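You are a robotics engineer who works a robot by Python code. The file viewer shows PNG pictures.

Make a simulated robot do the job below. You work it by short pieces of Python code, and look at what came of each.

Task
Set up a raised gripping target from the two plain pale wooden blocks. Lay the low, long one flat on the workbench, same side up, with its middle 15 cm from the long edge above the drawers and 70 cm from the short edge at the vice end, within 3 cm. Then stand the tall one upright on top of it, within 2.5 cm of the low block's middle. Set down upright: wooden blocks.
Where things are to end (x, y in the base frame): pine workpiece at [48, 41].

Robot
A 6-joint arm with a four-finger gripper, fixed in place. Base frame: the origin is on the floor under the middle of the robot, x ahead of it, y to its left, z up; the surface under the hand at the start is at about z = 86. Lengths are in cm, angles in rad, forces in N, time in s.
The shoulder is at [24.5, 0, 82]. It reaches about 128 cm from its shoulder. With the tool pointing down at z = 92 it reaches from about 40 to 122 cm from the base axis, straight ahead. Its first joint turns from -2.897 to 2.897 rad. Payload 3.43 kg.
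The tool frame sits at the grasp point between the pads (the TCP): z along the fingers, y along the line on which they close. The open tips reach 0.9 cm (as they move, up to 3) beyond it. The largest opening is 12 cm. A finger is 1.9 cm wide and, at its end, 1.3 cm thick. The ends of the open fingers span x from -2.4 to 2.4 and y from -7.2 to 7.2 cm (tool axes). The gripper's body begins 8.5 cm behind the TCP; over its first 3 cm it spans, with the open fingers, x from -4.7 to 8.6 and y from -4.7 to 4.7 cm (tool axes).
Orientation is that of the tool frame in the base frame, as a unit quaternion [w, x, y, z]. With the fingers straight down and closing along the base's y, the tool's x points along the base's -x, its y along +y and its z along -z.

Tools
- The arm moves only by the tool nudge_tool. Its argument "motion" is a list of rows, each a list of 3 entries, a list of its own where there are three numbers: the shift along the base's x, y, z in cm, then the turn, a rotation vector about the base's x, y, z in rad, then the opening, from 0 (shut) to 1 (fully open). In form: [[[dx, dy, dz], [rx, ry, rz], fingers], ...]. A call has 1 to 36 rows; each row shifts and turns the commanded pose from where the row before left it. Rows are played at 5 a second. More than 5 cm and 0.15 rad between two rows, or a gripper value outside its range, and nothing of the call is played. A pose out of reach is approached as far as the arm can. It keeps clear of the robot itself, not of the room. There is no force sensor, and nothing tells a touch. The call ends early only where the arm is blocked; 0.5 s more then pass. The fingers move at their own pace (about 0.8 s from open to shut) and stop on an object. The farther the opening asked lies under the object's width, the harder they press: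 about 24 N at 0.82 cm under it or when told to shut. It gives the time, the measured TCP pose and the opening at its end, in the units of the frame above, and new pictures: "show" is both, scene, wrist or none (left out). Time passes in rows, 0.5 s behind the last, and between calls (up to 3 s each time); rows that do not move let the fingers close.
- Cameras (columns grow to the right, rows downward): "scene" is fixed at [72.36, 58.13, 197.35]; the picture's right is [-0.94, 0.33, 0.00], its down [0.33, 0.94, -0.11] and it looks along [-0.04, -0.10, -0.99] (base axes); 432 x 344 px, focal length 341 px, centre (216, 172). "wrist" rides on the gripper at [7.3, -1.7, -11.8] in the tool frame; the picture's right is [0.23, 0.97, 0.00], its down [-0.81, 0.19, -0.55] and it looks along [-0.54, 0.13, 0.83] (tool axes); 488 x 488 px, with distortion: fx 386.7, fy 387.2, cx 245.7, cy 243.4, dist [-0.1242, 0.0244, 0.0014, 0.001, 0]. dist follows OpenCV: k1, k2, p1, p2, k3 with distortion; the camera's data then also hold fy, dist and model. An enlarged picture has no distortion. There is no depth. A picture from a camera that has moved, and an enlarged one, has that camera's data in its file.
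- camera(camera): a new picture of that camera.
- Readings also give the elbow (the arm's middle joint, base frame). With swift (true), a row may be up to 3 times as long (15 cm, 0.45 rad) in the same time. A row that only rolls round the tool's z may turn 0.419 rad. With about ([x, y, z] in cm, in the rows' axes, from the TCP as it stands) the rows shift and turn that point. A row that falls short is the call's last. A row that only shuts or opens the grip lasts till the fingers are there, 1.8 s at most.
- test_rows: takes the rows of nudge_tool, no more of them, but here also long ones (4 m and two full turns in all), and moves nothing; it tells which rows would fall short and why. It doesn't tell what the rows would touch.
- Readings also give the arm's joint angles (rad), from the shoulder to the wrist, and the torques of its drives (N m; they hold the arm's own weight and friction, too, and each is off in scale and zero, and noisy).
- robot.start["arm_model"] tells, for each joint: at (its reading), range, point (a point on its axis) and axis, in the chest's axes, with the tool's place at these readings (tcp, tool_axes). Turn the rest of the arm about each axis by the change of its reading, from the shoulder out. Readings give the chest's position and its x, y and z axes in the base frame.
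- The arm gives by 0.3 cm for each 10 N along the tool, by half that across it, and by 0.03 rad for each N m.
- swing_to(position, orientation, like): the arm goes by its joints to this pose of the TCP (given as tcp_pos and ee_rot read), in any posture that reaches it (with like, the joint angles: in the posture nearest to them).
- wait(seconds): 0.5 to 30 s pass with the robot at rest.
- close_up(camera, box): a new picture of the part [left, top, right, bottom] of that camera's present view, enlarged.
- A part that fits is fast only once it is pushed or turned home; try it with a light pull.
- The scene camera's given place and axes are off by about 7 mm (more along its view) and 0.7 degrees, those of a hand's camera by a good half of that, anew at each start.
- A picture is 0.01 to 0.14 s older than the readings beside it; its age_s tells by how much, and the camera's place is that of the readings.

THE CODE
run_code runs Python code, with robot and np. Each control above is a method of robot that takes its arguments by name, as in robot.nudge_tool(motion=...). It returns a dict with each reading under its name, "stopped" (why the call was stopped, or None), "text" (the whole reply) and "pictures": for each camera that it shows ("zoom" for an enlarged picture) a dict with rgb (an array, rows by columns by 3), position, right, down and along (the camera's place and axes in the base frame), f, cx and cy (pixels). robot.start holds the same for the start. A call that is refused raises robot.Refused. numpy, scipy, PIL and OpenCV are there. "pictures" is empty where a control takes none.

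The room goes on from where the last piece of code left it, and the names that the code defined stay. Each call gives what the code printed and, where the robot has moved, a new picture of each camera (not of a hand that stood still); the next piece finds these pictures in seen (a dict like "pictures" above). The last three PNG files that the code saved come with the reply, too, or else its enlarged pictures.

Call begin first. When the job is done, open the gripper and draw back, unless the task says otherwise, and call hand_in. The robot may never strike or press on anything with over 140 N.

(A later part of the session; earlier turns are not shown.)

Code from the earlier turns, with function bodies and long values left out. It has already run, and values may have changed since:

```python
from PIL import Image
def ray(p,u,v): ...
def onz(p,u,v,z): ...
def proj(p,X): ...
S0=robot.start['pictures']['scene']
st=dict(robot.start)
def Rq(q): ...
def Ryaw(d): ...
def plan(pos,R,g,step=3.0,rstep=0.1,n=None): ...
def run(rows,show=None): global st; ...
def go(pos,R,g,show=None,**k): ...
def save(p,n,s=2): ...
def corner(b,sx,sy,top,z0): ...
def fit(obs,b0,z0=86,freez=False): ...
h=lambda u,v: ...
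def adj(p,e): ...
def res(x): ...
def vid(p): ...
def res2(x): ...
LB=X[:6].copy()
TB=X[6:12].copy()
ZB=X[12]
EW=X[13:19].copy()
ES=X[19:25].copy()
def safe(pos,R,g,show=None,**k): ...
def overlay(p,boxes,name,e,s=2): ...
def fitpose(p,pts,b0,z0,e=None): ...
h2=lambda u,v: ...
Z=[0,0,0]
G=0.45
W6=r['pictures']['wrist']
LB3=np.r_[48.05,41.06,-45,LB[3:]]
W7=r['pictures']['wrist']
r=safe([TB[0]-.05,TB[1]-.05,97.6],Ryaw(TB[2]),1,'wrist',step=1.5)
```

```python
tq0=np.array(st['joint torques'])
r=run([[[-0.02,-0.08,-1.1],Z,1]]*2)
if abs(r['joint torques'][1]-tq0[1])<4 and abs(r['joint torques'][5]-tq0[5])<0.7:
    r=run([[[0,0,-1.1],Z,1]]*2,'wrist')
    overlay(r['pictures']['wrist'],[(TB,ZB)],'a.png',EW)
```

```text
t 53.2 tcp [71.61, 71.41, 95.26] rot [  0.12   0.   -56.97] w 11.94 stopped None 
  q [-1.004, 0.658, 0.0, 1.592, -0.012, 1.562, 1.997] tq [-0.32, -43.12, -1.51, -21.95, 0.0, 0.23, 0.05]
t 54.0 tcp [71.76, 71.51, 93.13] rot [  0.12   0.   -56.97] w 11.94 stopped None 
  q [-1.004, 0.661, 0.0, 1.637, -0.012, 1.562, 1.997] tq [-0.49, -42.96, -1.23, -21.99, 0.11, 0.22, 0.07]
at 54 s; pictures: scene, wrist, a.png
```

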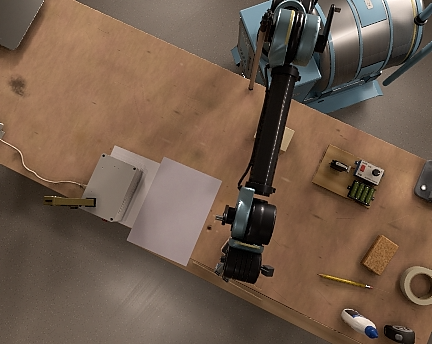

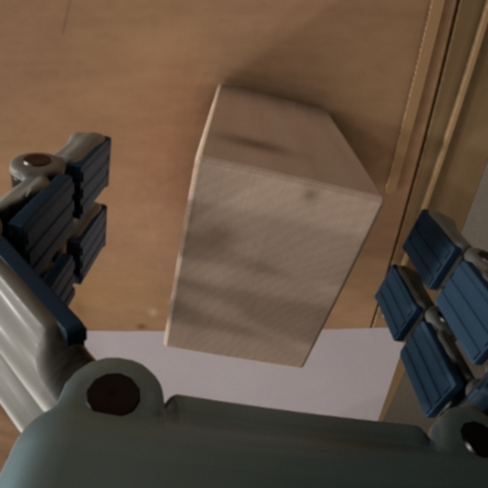

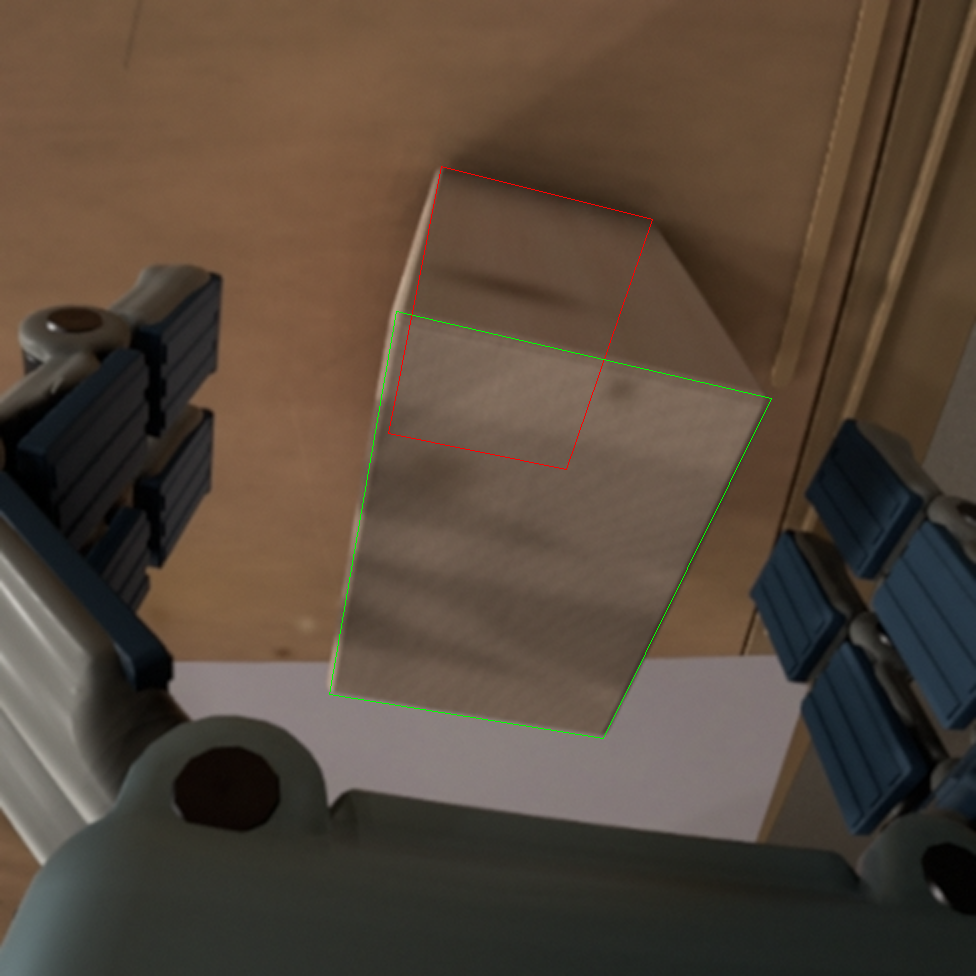

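```python
G=0.3
run([[Z,Z,0.75],[Z,Z,0.58],[Z,Z,0.5]])
r=run([[Z,Z,0.42],[Z,Z,G],[Z,Z,G]],'wrist')
Wg2=r['pictures']['wrist'];g2=np.array(r['tcp_pos'])
if 4.9<r['width']<5.9:
    r=run([[[0,0,0.7],Z,G],[[0,0,1.3],Z,G]]+[[[-0.3,-0.3,2.2],Z,G]]*5,'both')
    Image.fromarray(np.hstack([Wg2['rgb'],r['pictures']['wrist']['rgb']])).save('a.png')
```

```text
t 55.3 tcp [71.78, 71.51, 93.1] rot [  0.12  -0.36 -56.87] w 5.97 stopped None 
  q [-1.004, 0.661, 0.0, 1.637, -0.017, 1.56, 1.998] tq [-0.39, -43.23, -1.45, -21.5, -0.12, 0.11, 0.04]
t 56.9 tcp [71.79, 71.51, 93.11] rot [  0.12  -0.24 -56.87] w 5.49 stopped None 
  q [-1.004, 0.661, 0.0, 1.637, -0.016, 1.562, 1.998] tq [-0.69, -43.64, -1.48, -21.35, 0.0, -0.05, 0.08]
t 58.8 tcp [70.1, 69.84, 105.94] rot [  0.12  -0.36 -56.87] w 5.49 stopped None 
  q [-1.011, 0.623, 0.0, 1.37, -0.016, 1.56, 2.004] tq [-0.15, -42.97, -1.5, -22.15, 0.02, 0.2, -0.02]
at 59 s; pictures: scene, wrist, a.png
```

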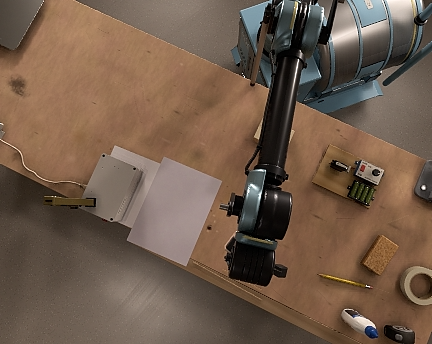

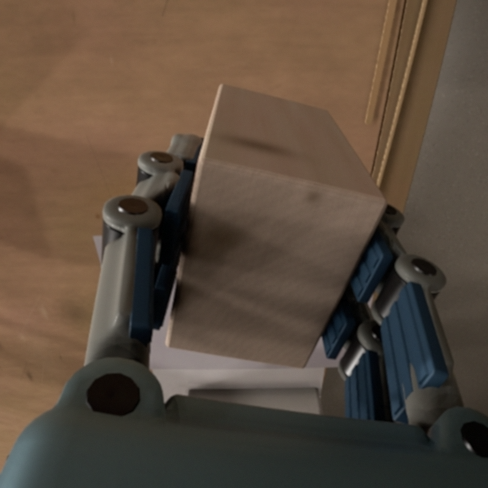

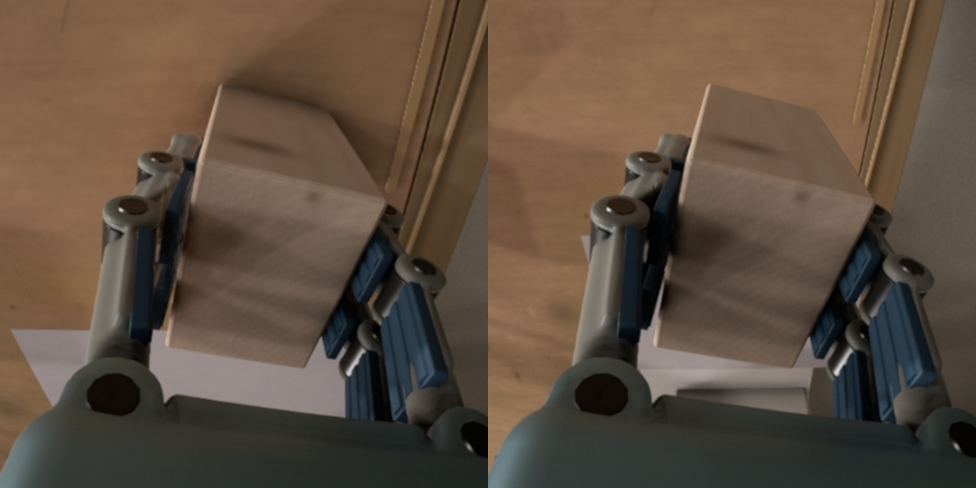

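```python
r=safe([55.5,46,106],Ryaw(-45),G,'both',step=2.5)
W8=r['pictures']['wrist']
overlay(W8,[(LB3,ZB)],'a.png',EW)
```

```text
t 61.6 tcp [55.56, 45.82, 106.13] rot [ -0.24  -0.12 -45.54] w 5.49 stopped None 
  q [-1.002, 0.007, 0.0, 1.585, -0.012, 1.566, 1.796] tq [0.13, -19.72, -1.79, -22.94, -0.1, 0.11, 0.11]
at 62 s; pictures: scene, wrist, a.png
```

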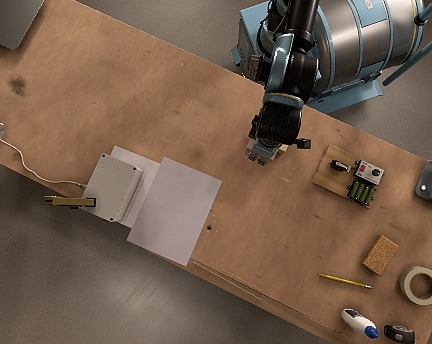

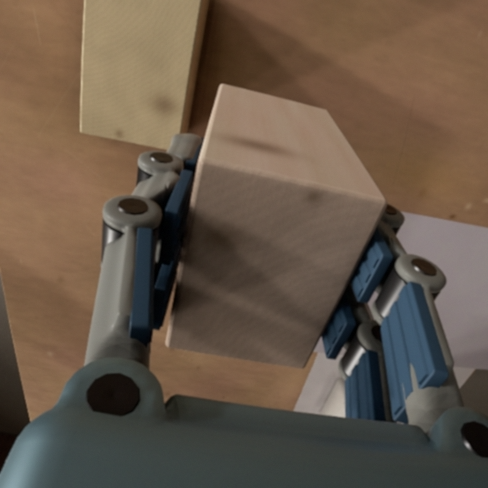

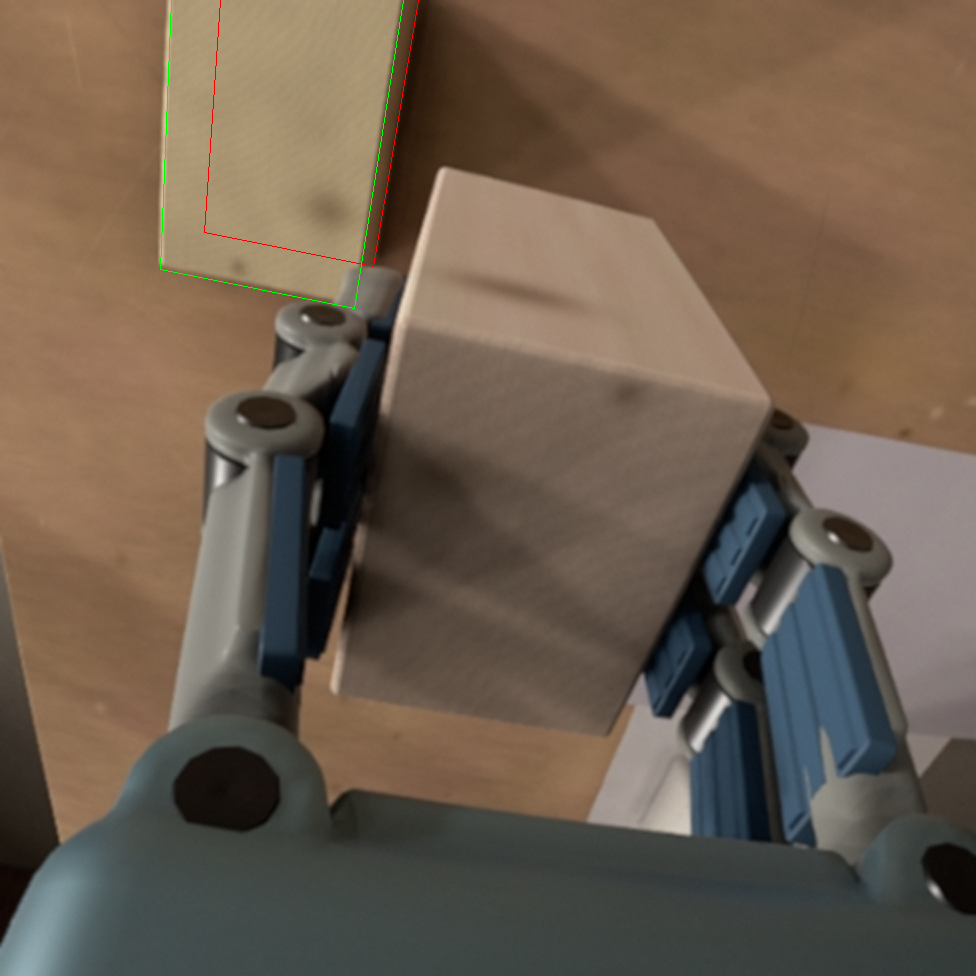

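```python
safe([48.0,41.0,104],Ryaw(-45),G,step=2)
r=safe([48.0,41.0,100.2],Ryaw(-45),G,'both',step=1.2)
overlay(r['pictures']['wrist'],[(LB3,ZB)],'a.png',EW)
```

```text
t 63.0 tcp [47.94, 41.25, 104.09] rot [  0.12   0.12 -45.03] w 5.49 stopped None 
  q [-1.084, -0.152, 0.0, 1.621, -0.01, 1.564, 1.869] tq [0.4, -13.77, -1.37, -22.5, -0.01, 0.18, 0.02]
t 64.1 tcp [48.17, 41.08, 100.28] rot [  0.12   0.12 -45.03] w 5.49 stopped None 
  q [-1.079, -0.147, 0.0, 1.709, -0.01, 1.564, 1.864] tq [-0.91, -14.2, -1.33, -22.53, -0.17, 0.27, 0.1]
at 64 s; pictures: scene, wrist, a.png
```

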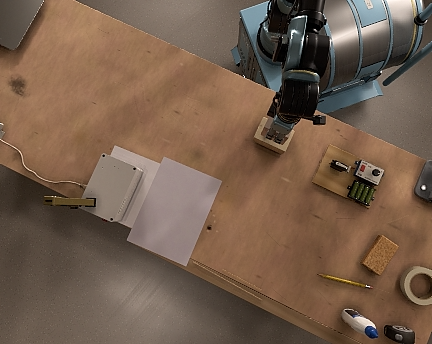

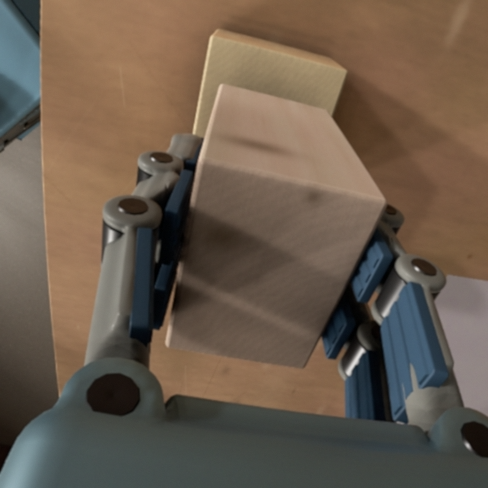

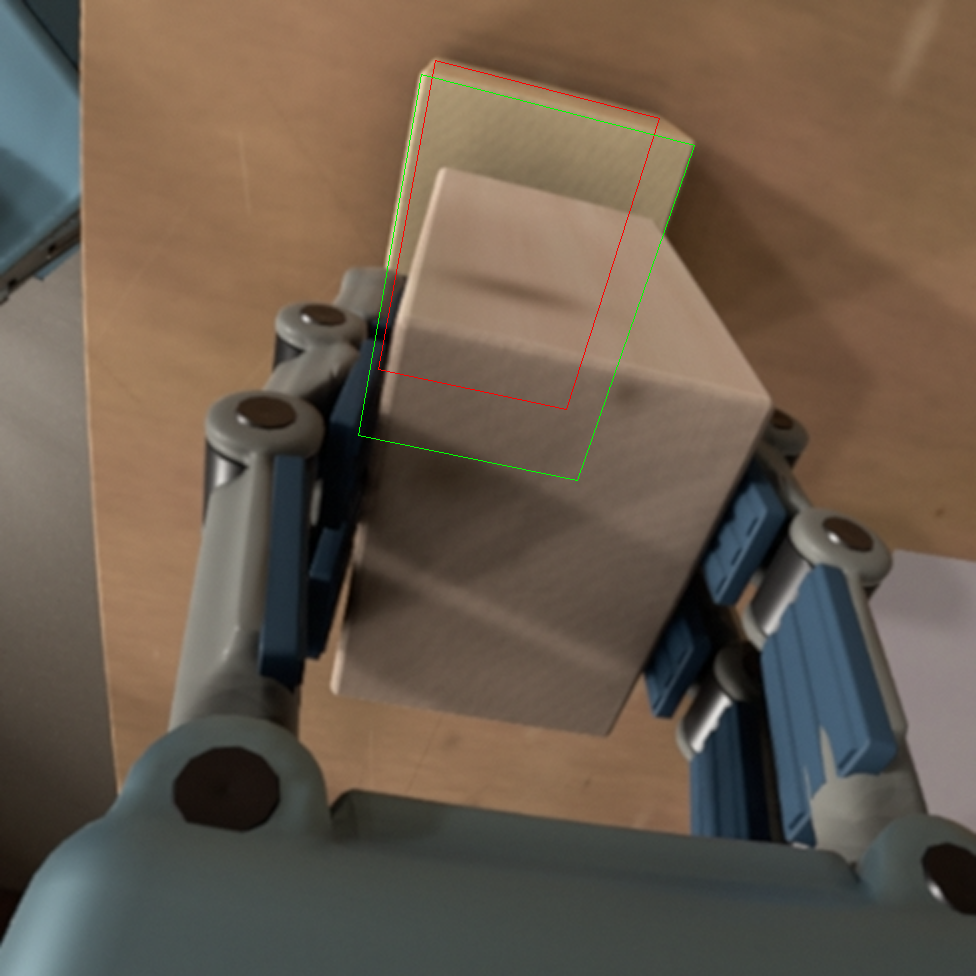

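```python
r=run([[[-0.03,-0.03,-0.5],Z,G]]*3)
for i in range(7):
    r=run([[[0,0,-0.22],Z,G]])
    if r['joint torques'][3]>-19.0: print('touch');break
p=robot.camera(camera='wrist')['pictures']['wrist']
overlay(p,[(LB3,ZB)],'a.png',EW)
```

```text
t 65.0 tcp [48.03, 40.84, 98.58] rot [  0.12   0.12 -45.03] w 5.49 stopped None 
  q [-1.079, -0.145, 0.0, 1.745, -0.01, 1.564, 1.864] tq [0.47, -14.57, -1.59, -22.65, 0.1, 0.09, -0.01]
t 65.5 tcp [48.0, 40.96, 98.41] rot [  0.12   0.12 -45.03] w 5.49 stopped None 
  q [-1.08, -0.147, 0.0, 1.749, -0.01, 1.564, 1.864] tq [0.46, -13.8, -1.73, -22.36, 0.14, 0.25, 0.01]
t 66.0 tcp [47.99, 40.88, 98.31] rot [  0.12   0.12 -45.03] w 5.49 stopped None 
  q [-1.079, -0.145, 0.0, 1.756, -0.01, 1.564, 1.864] tq [-0.36, -13.98, -1.8, -22.26, 0.01, 0.15, 0.03]
t 66.5 tcp [47.97, 40.8, 98.07] rot [  0.12  -0.24 -44.92] w 5.49 stopped None 
  q [-1.082, -0.143, 0.0, 1.759, -0.016, 1.564, 1.868] tq [-0.34, -14.76, -1.53, -21.15, 0.43, 0.06, -0.01]
t 67.0 tcp [47.96, 40.78, 98.06] rot [  0.12  -0.35 -44.92] w 5.49 stopped None 
  q [-1.082, -0.143, 0.0, 1.759, -0.016, 1.562, 1.866] tq [-0.03, -14.6, -1.73, -16.75, -0.02, -0.18, 0.17]
touch
at 67 s; pictures: scene, wrist, a.png
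```

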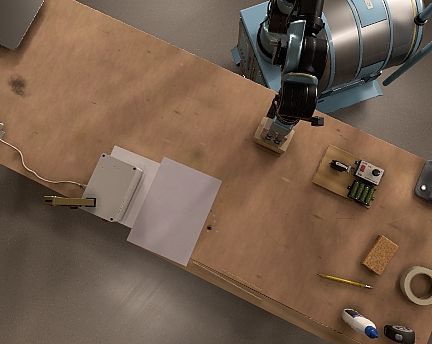

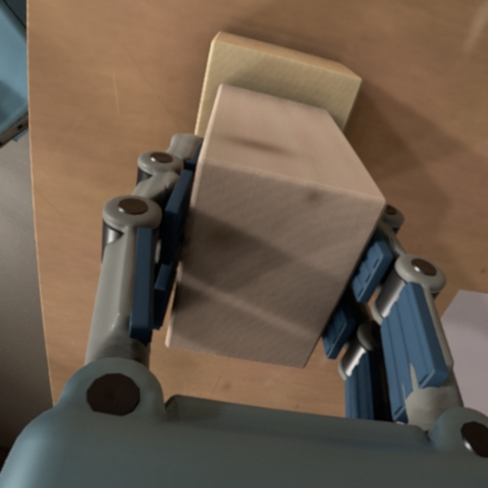

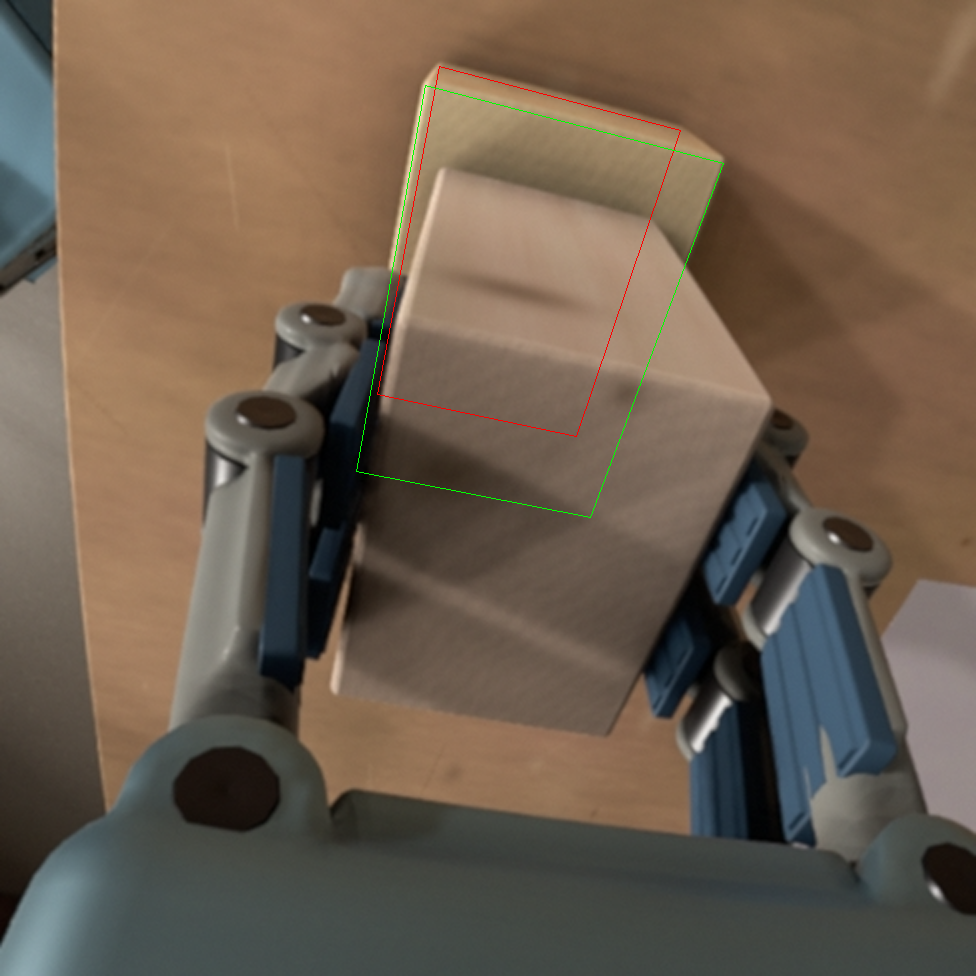

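```python
run([[[0,0,0.2],Z,G]])
r=run([[Z,Z,0.43],[Z,Z,0.52],[Z,Z,0.7],[Z,Z,1.0]])
assert r['width']>11
r=run([[[0,0,1.5],Z,1]]*2+[[[0,0,2.5],Z,1]]*4,'both')
W9=r['pictures']['wrist']
TB3=np.r_[47.96,40.8,-45,TB[3:]]
overlay(W9,[(LB3,ZB),(TB3,ZB+LB[5])],'a.png',EW)
```

```text
t 67.5 tcp [47.99, 40.79, 98.08] rot [  0.    -0.24 -45.03] w 5.49 stopped None 
  q [-1.08, -0.143, 0.0, 1.759, -0.014, 1.564, 1.866] tq [0.28, -13.91, -1.49, -21.97, 0.06, 0.09, -0.02]
t 69.1 tcp [47.99, 40.92, 98.0] rot [  0.12   0.12 -44.41] w 11.99 stopped None 
  q [-1.077, -0.143, 0.0, 1.761, -0.009, 1.564, 1.854] tq [0.14, -14.64, -1.55, -21.02, -0.04, 0.18, 0.11]
t 70.8 tcp [48.01, 40.93, 111.03] rot [  0.12   0.12 -44.41] w 11.99 stopped None 
  q [-1.084, -0.154, 0.0, 1.464, -0.009, 1.564, 1.859] tq [-0.09, -14.6, -1.53, -21.39, -0.05, 0.17, 0.05]
at 71 s; pictures: scene, wrist, a.png
```

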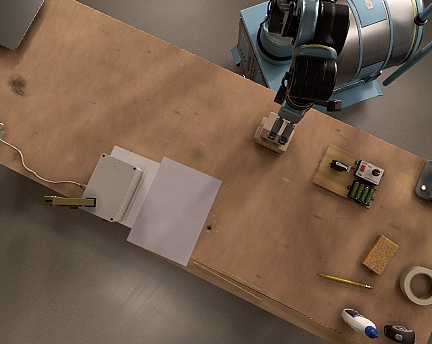

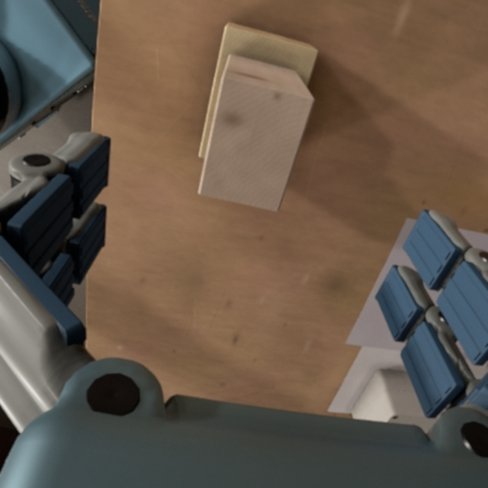

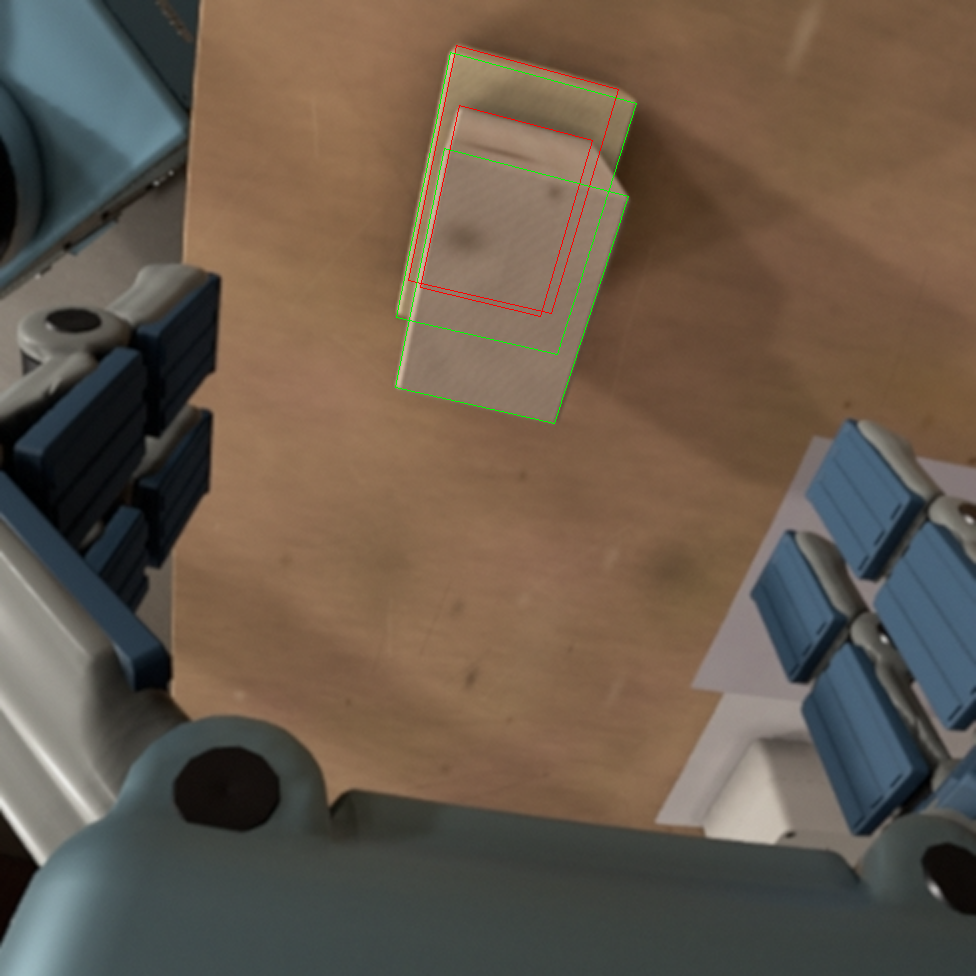

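```python
safe([46,43,119],Ryaw(-45),1)
safe([34,52,121],Ryaw(-35),1)
robot.wait(seconds=3)
Wf=robot.camera(camera='wrist')['pictures']['wrist'];Sf=robot.camera(camera='scene')['pictures']['scene']
overlay(Wf,[(LB3,ZB),(TB3,ZB+LB[5])],'a.png',EW)
Zf=robot.close_up(camera='scene',box=[235,100,315,164])['pictures']['zoom']
overlay(Zf,[(LB3,ZB),(TB3,ZB+LB[5])],'b.png',ES)
Image.fromarray(np.hstack([S0['rgb'],Sf['rgb']])).resize((1728,688),Image.LANCZOS).save('c.png')
```

```text
t 71.8 tcp [45.93, 42.74, 119.0] rot [  0.     0.12 -45.39] w 11.99 stopped None 
  q [-1.141, -0.11, 0.0, 1.286, -0.01, 1.566, 1.934] tq [0.37, -14.77, -1.61, -21.09, 0.06, 0.11, -0.05]
t 73.5 tcp [34.15, 52.16, 121.01] rot [ -0.12  -0.35 -34.91] w 11.99 stopped None 
  q [-1.428, 0.017, 0.0, 1.25, -0.019, 1.573, 2.04] tq [-0.03, -19.42, -1.39, -20.79, -0.11, 0.1, 0.05]
at 76 s; pictures: scene, wrist, a.png, b.png, c.png
```

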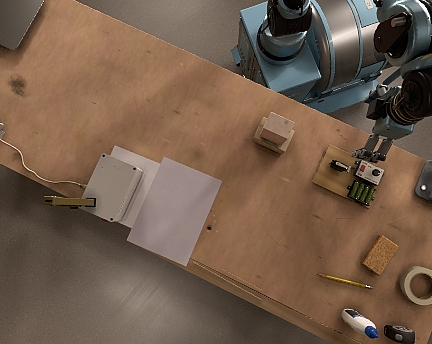

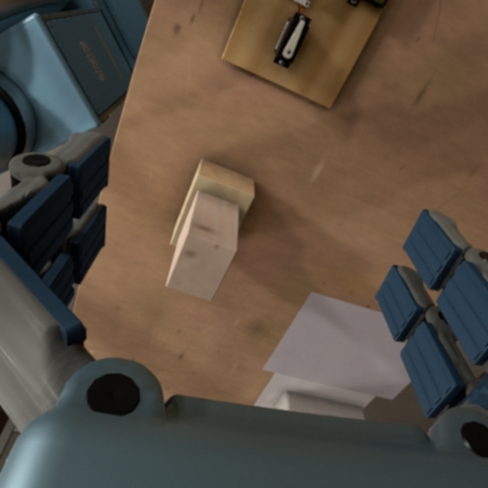

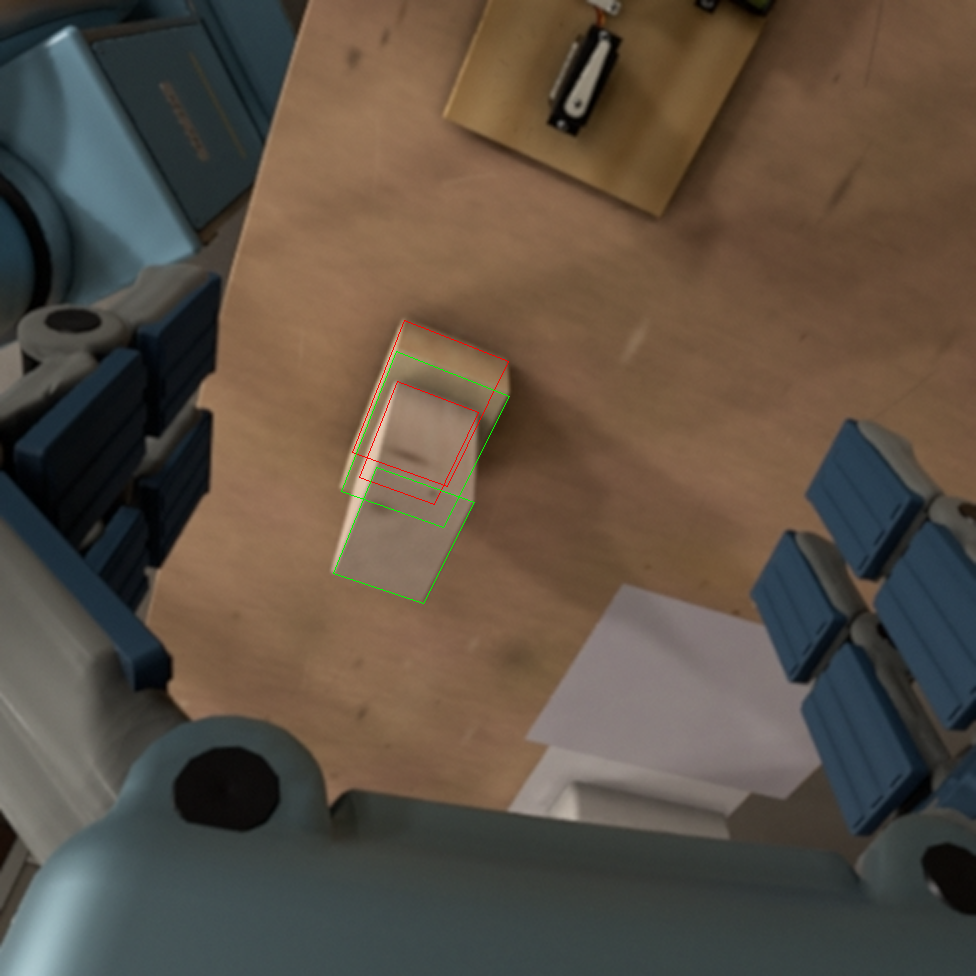

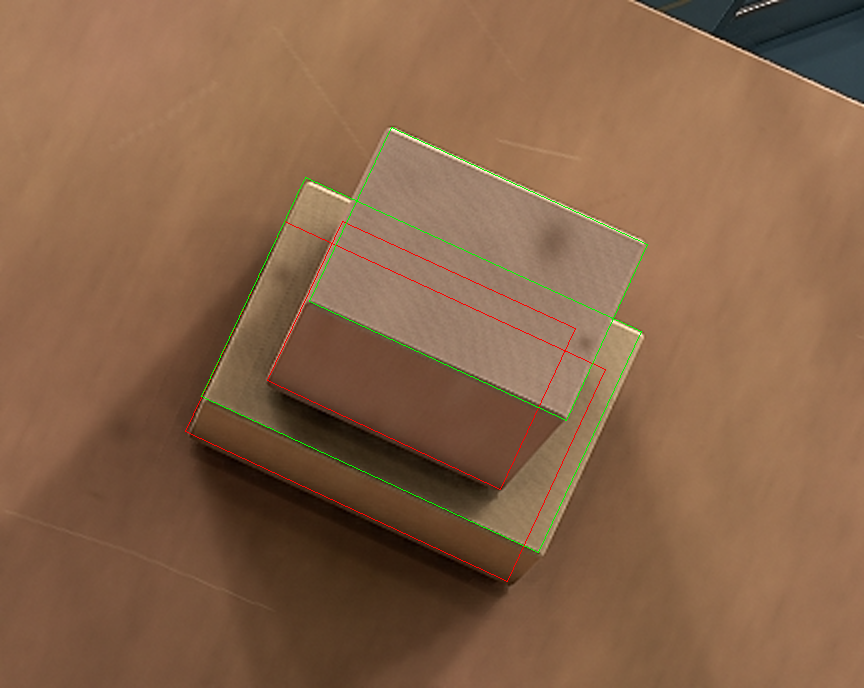

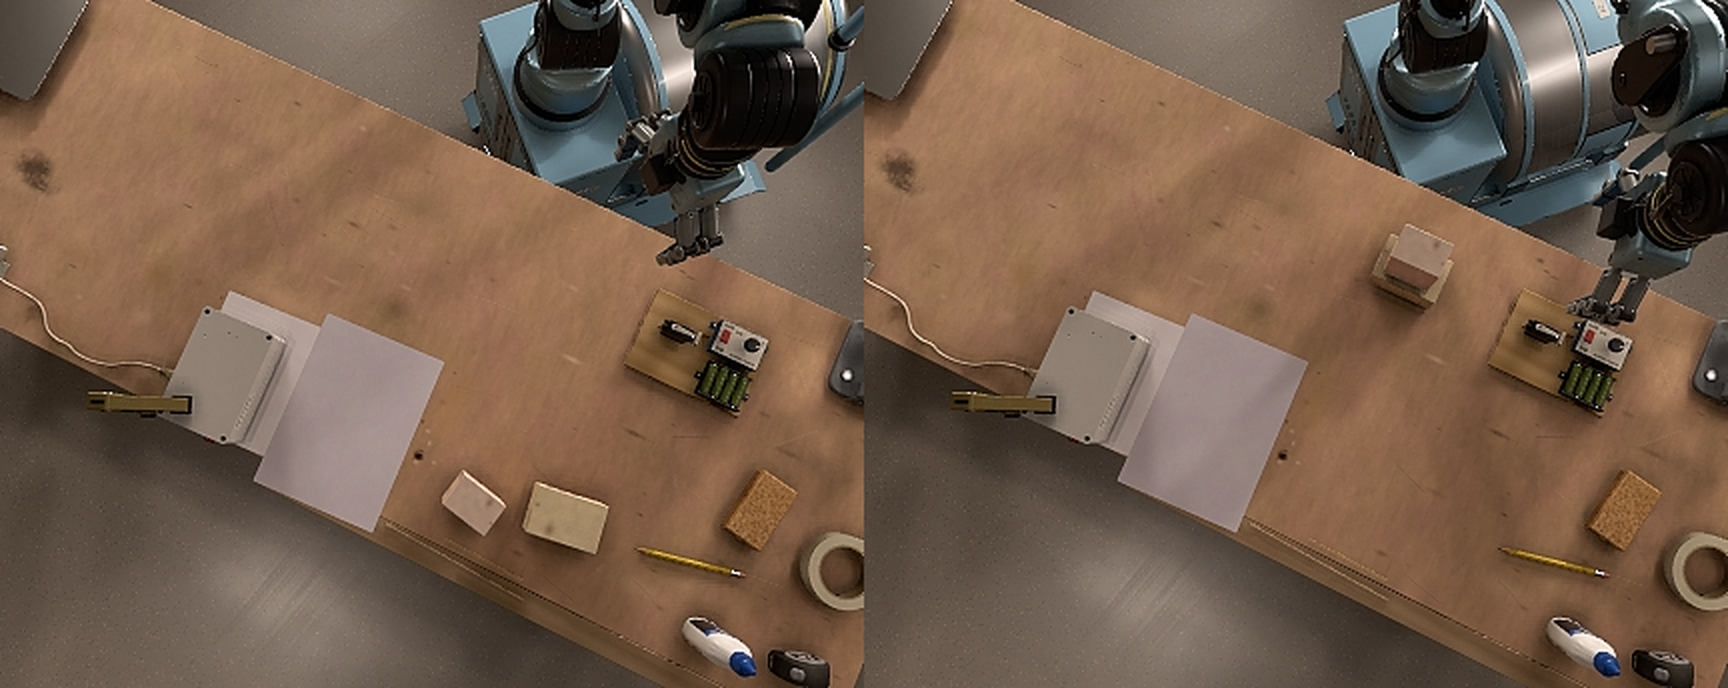

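Request:
hand_in()

```text
Handed in.
```

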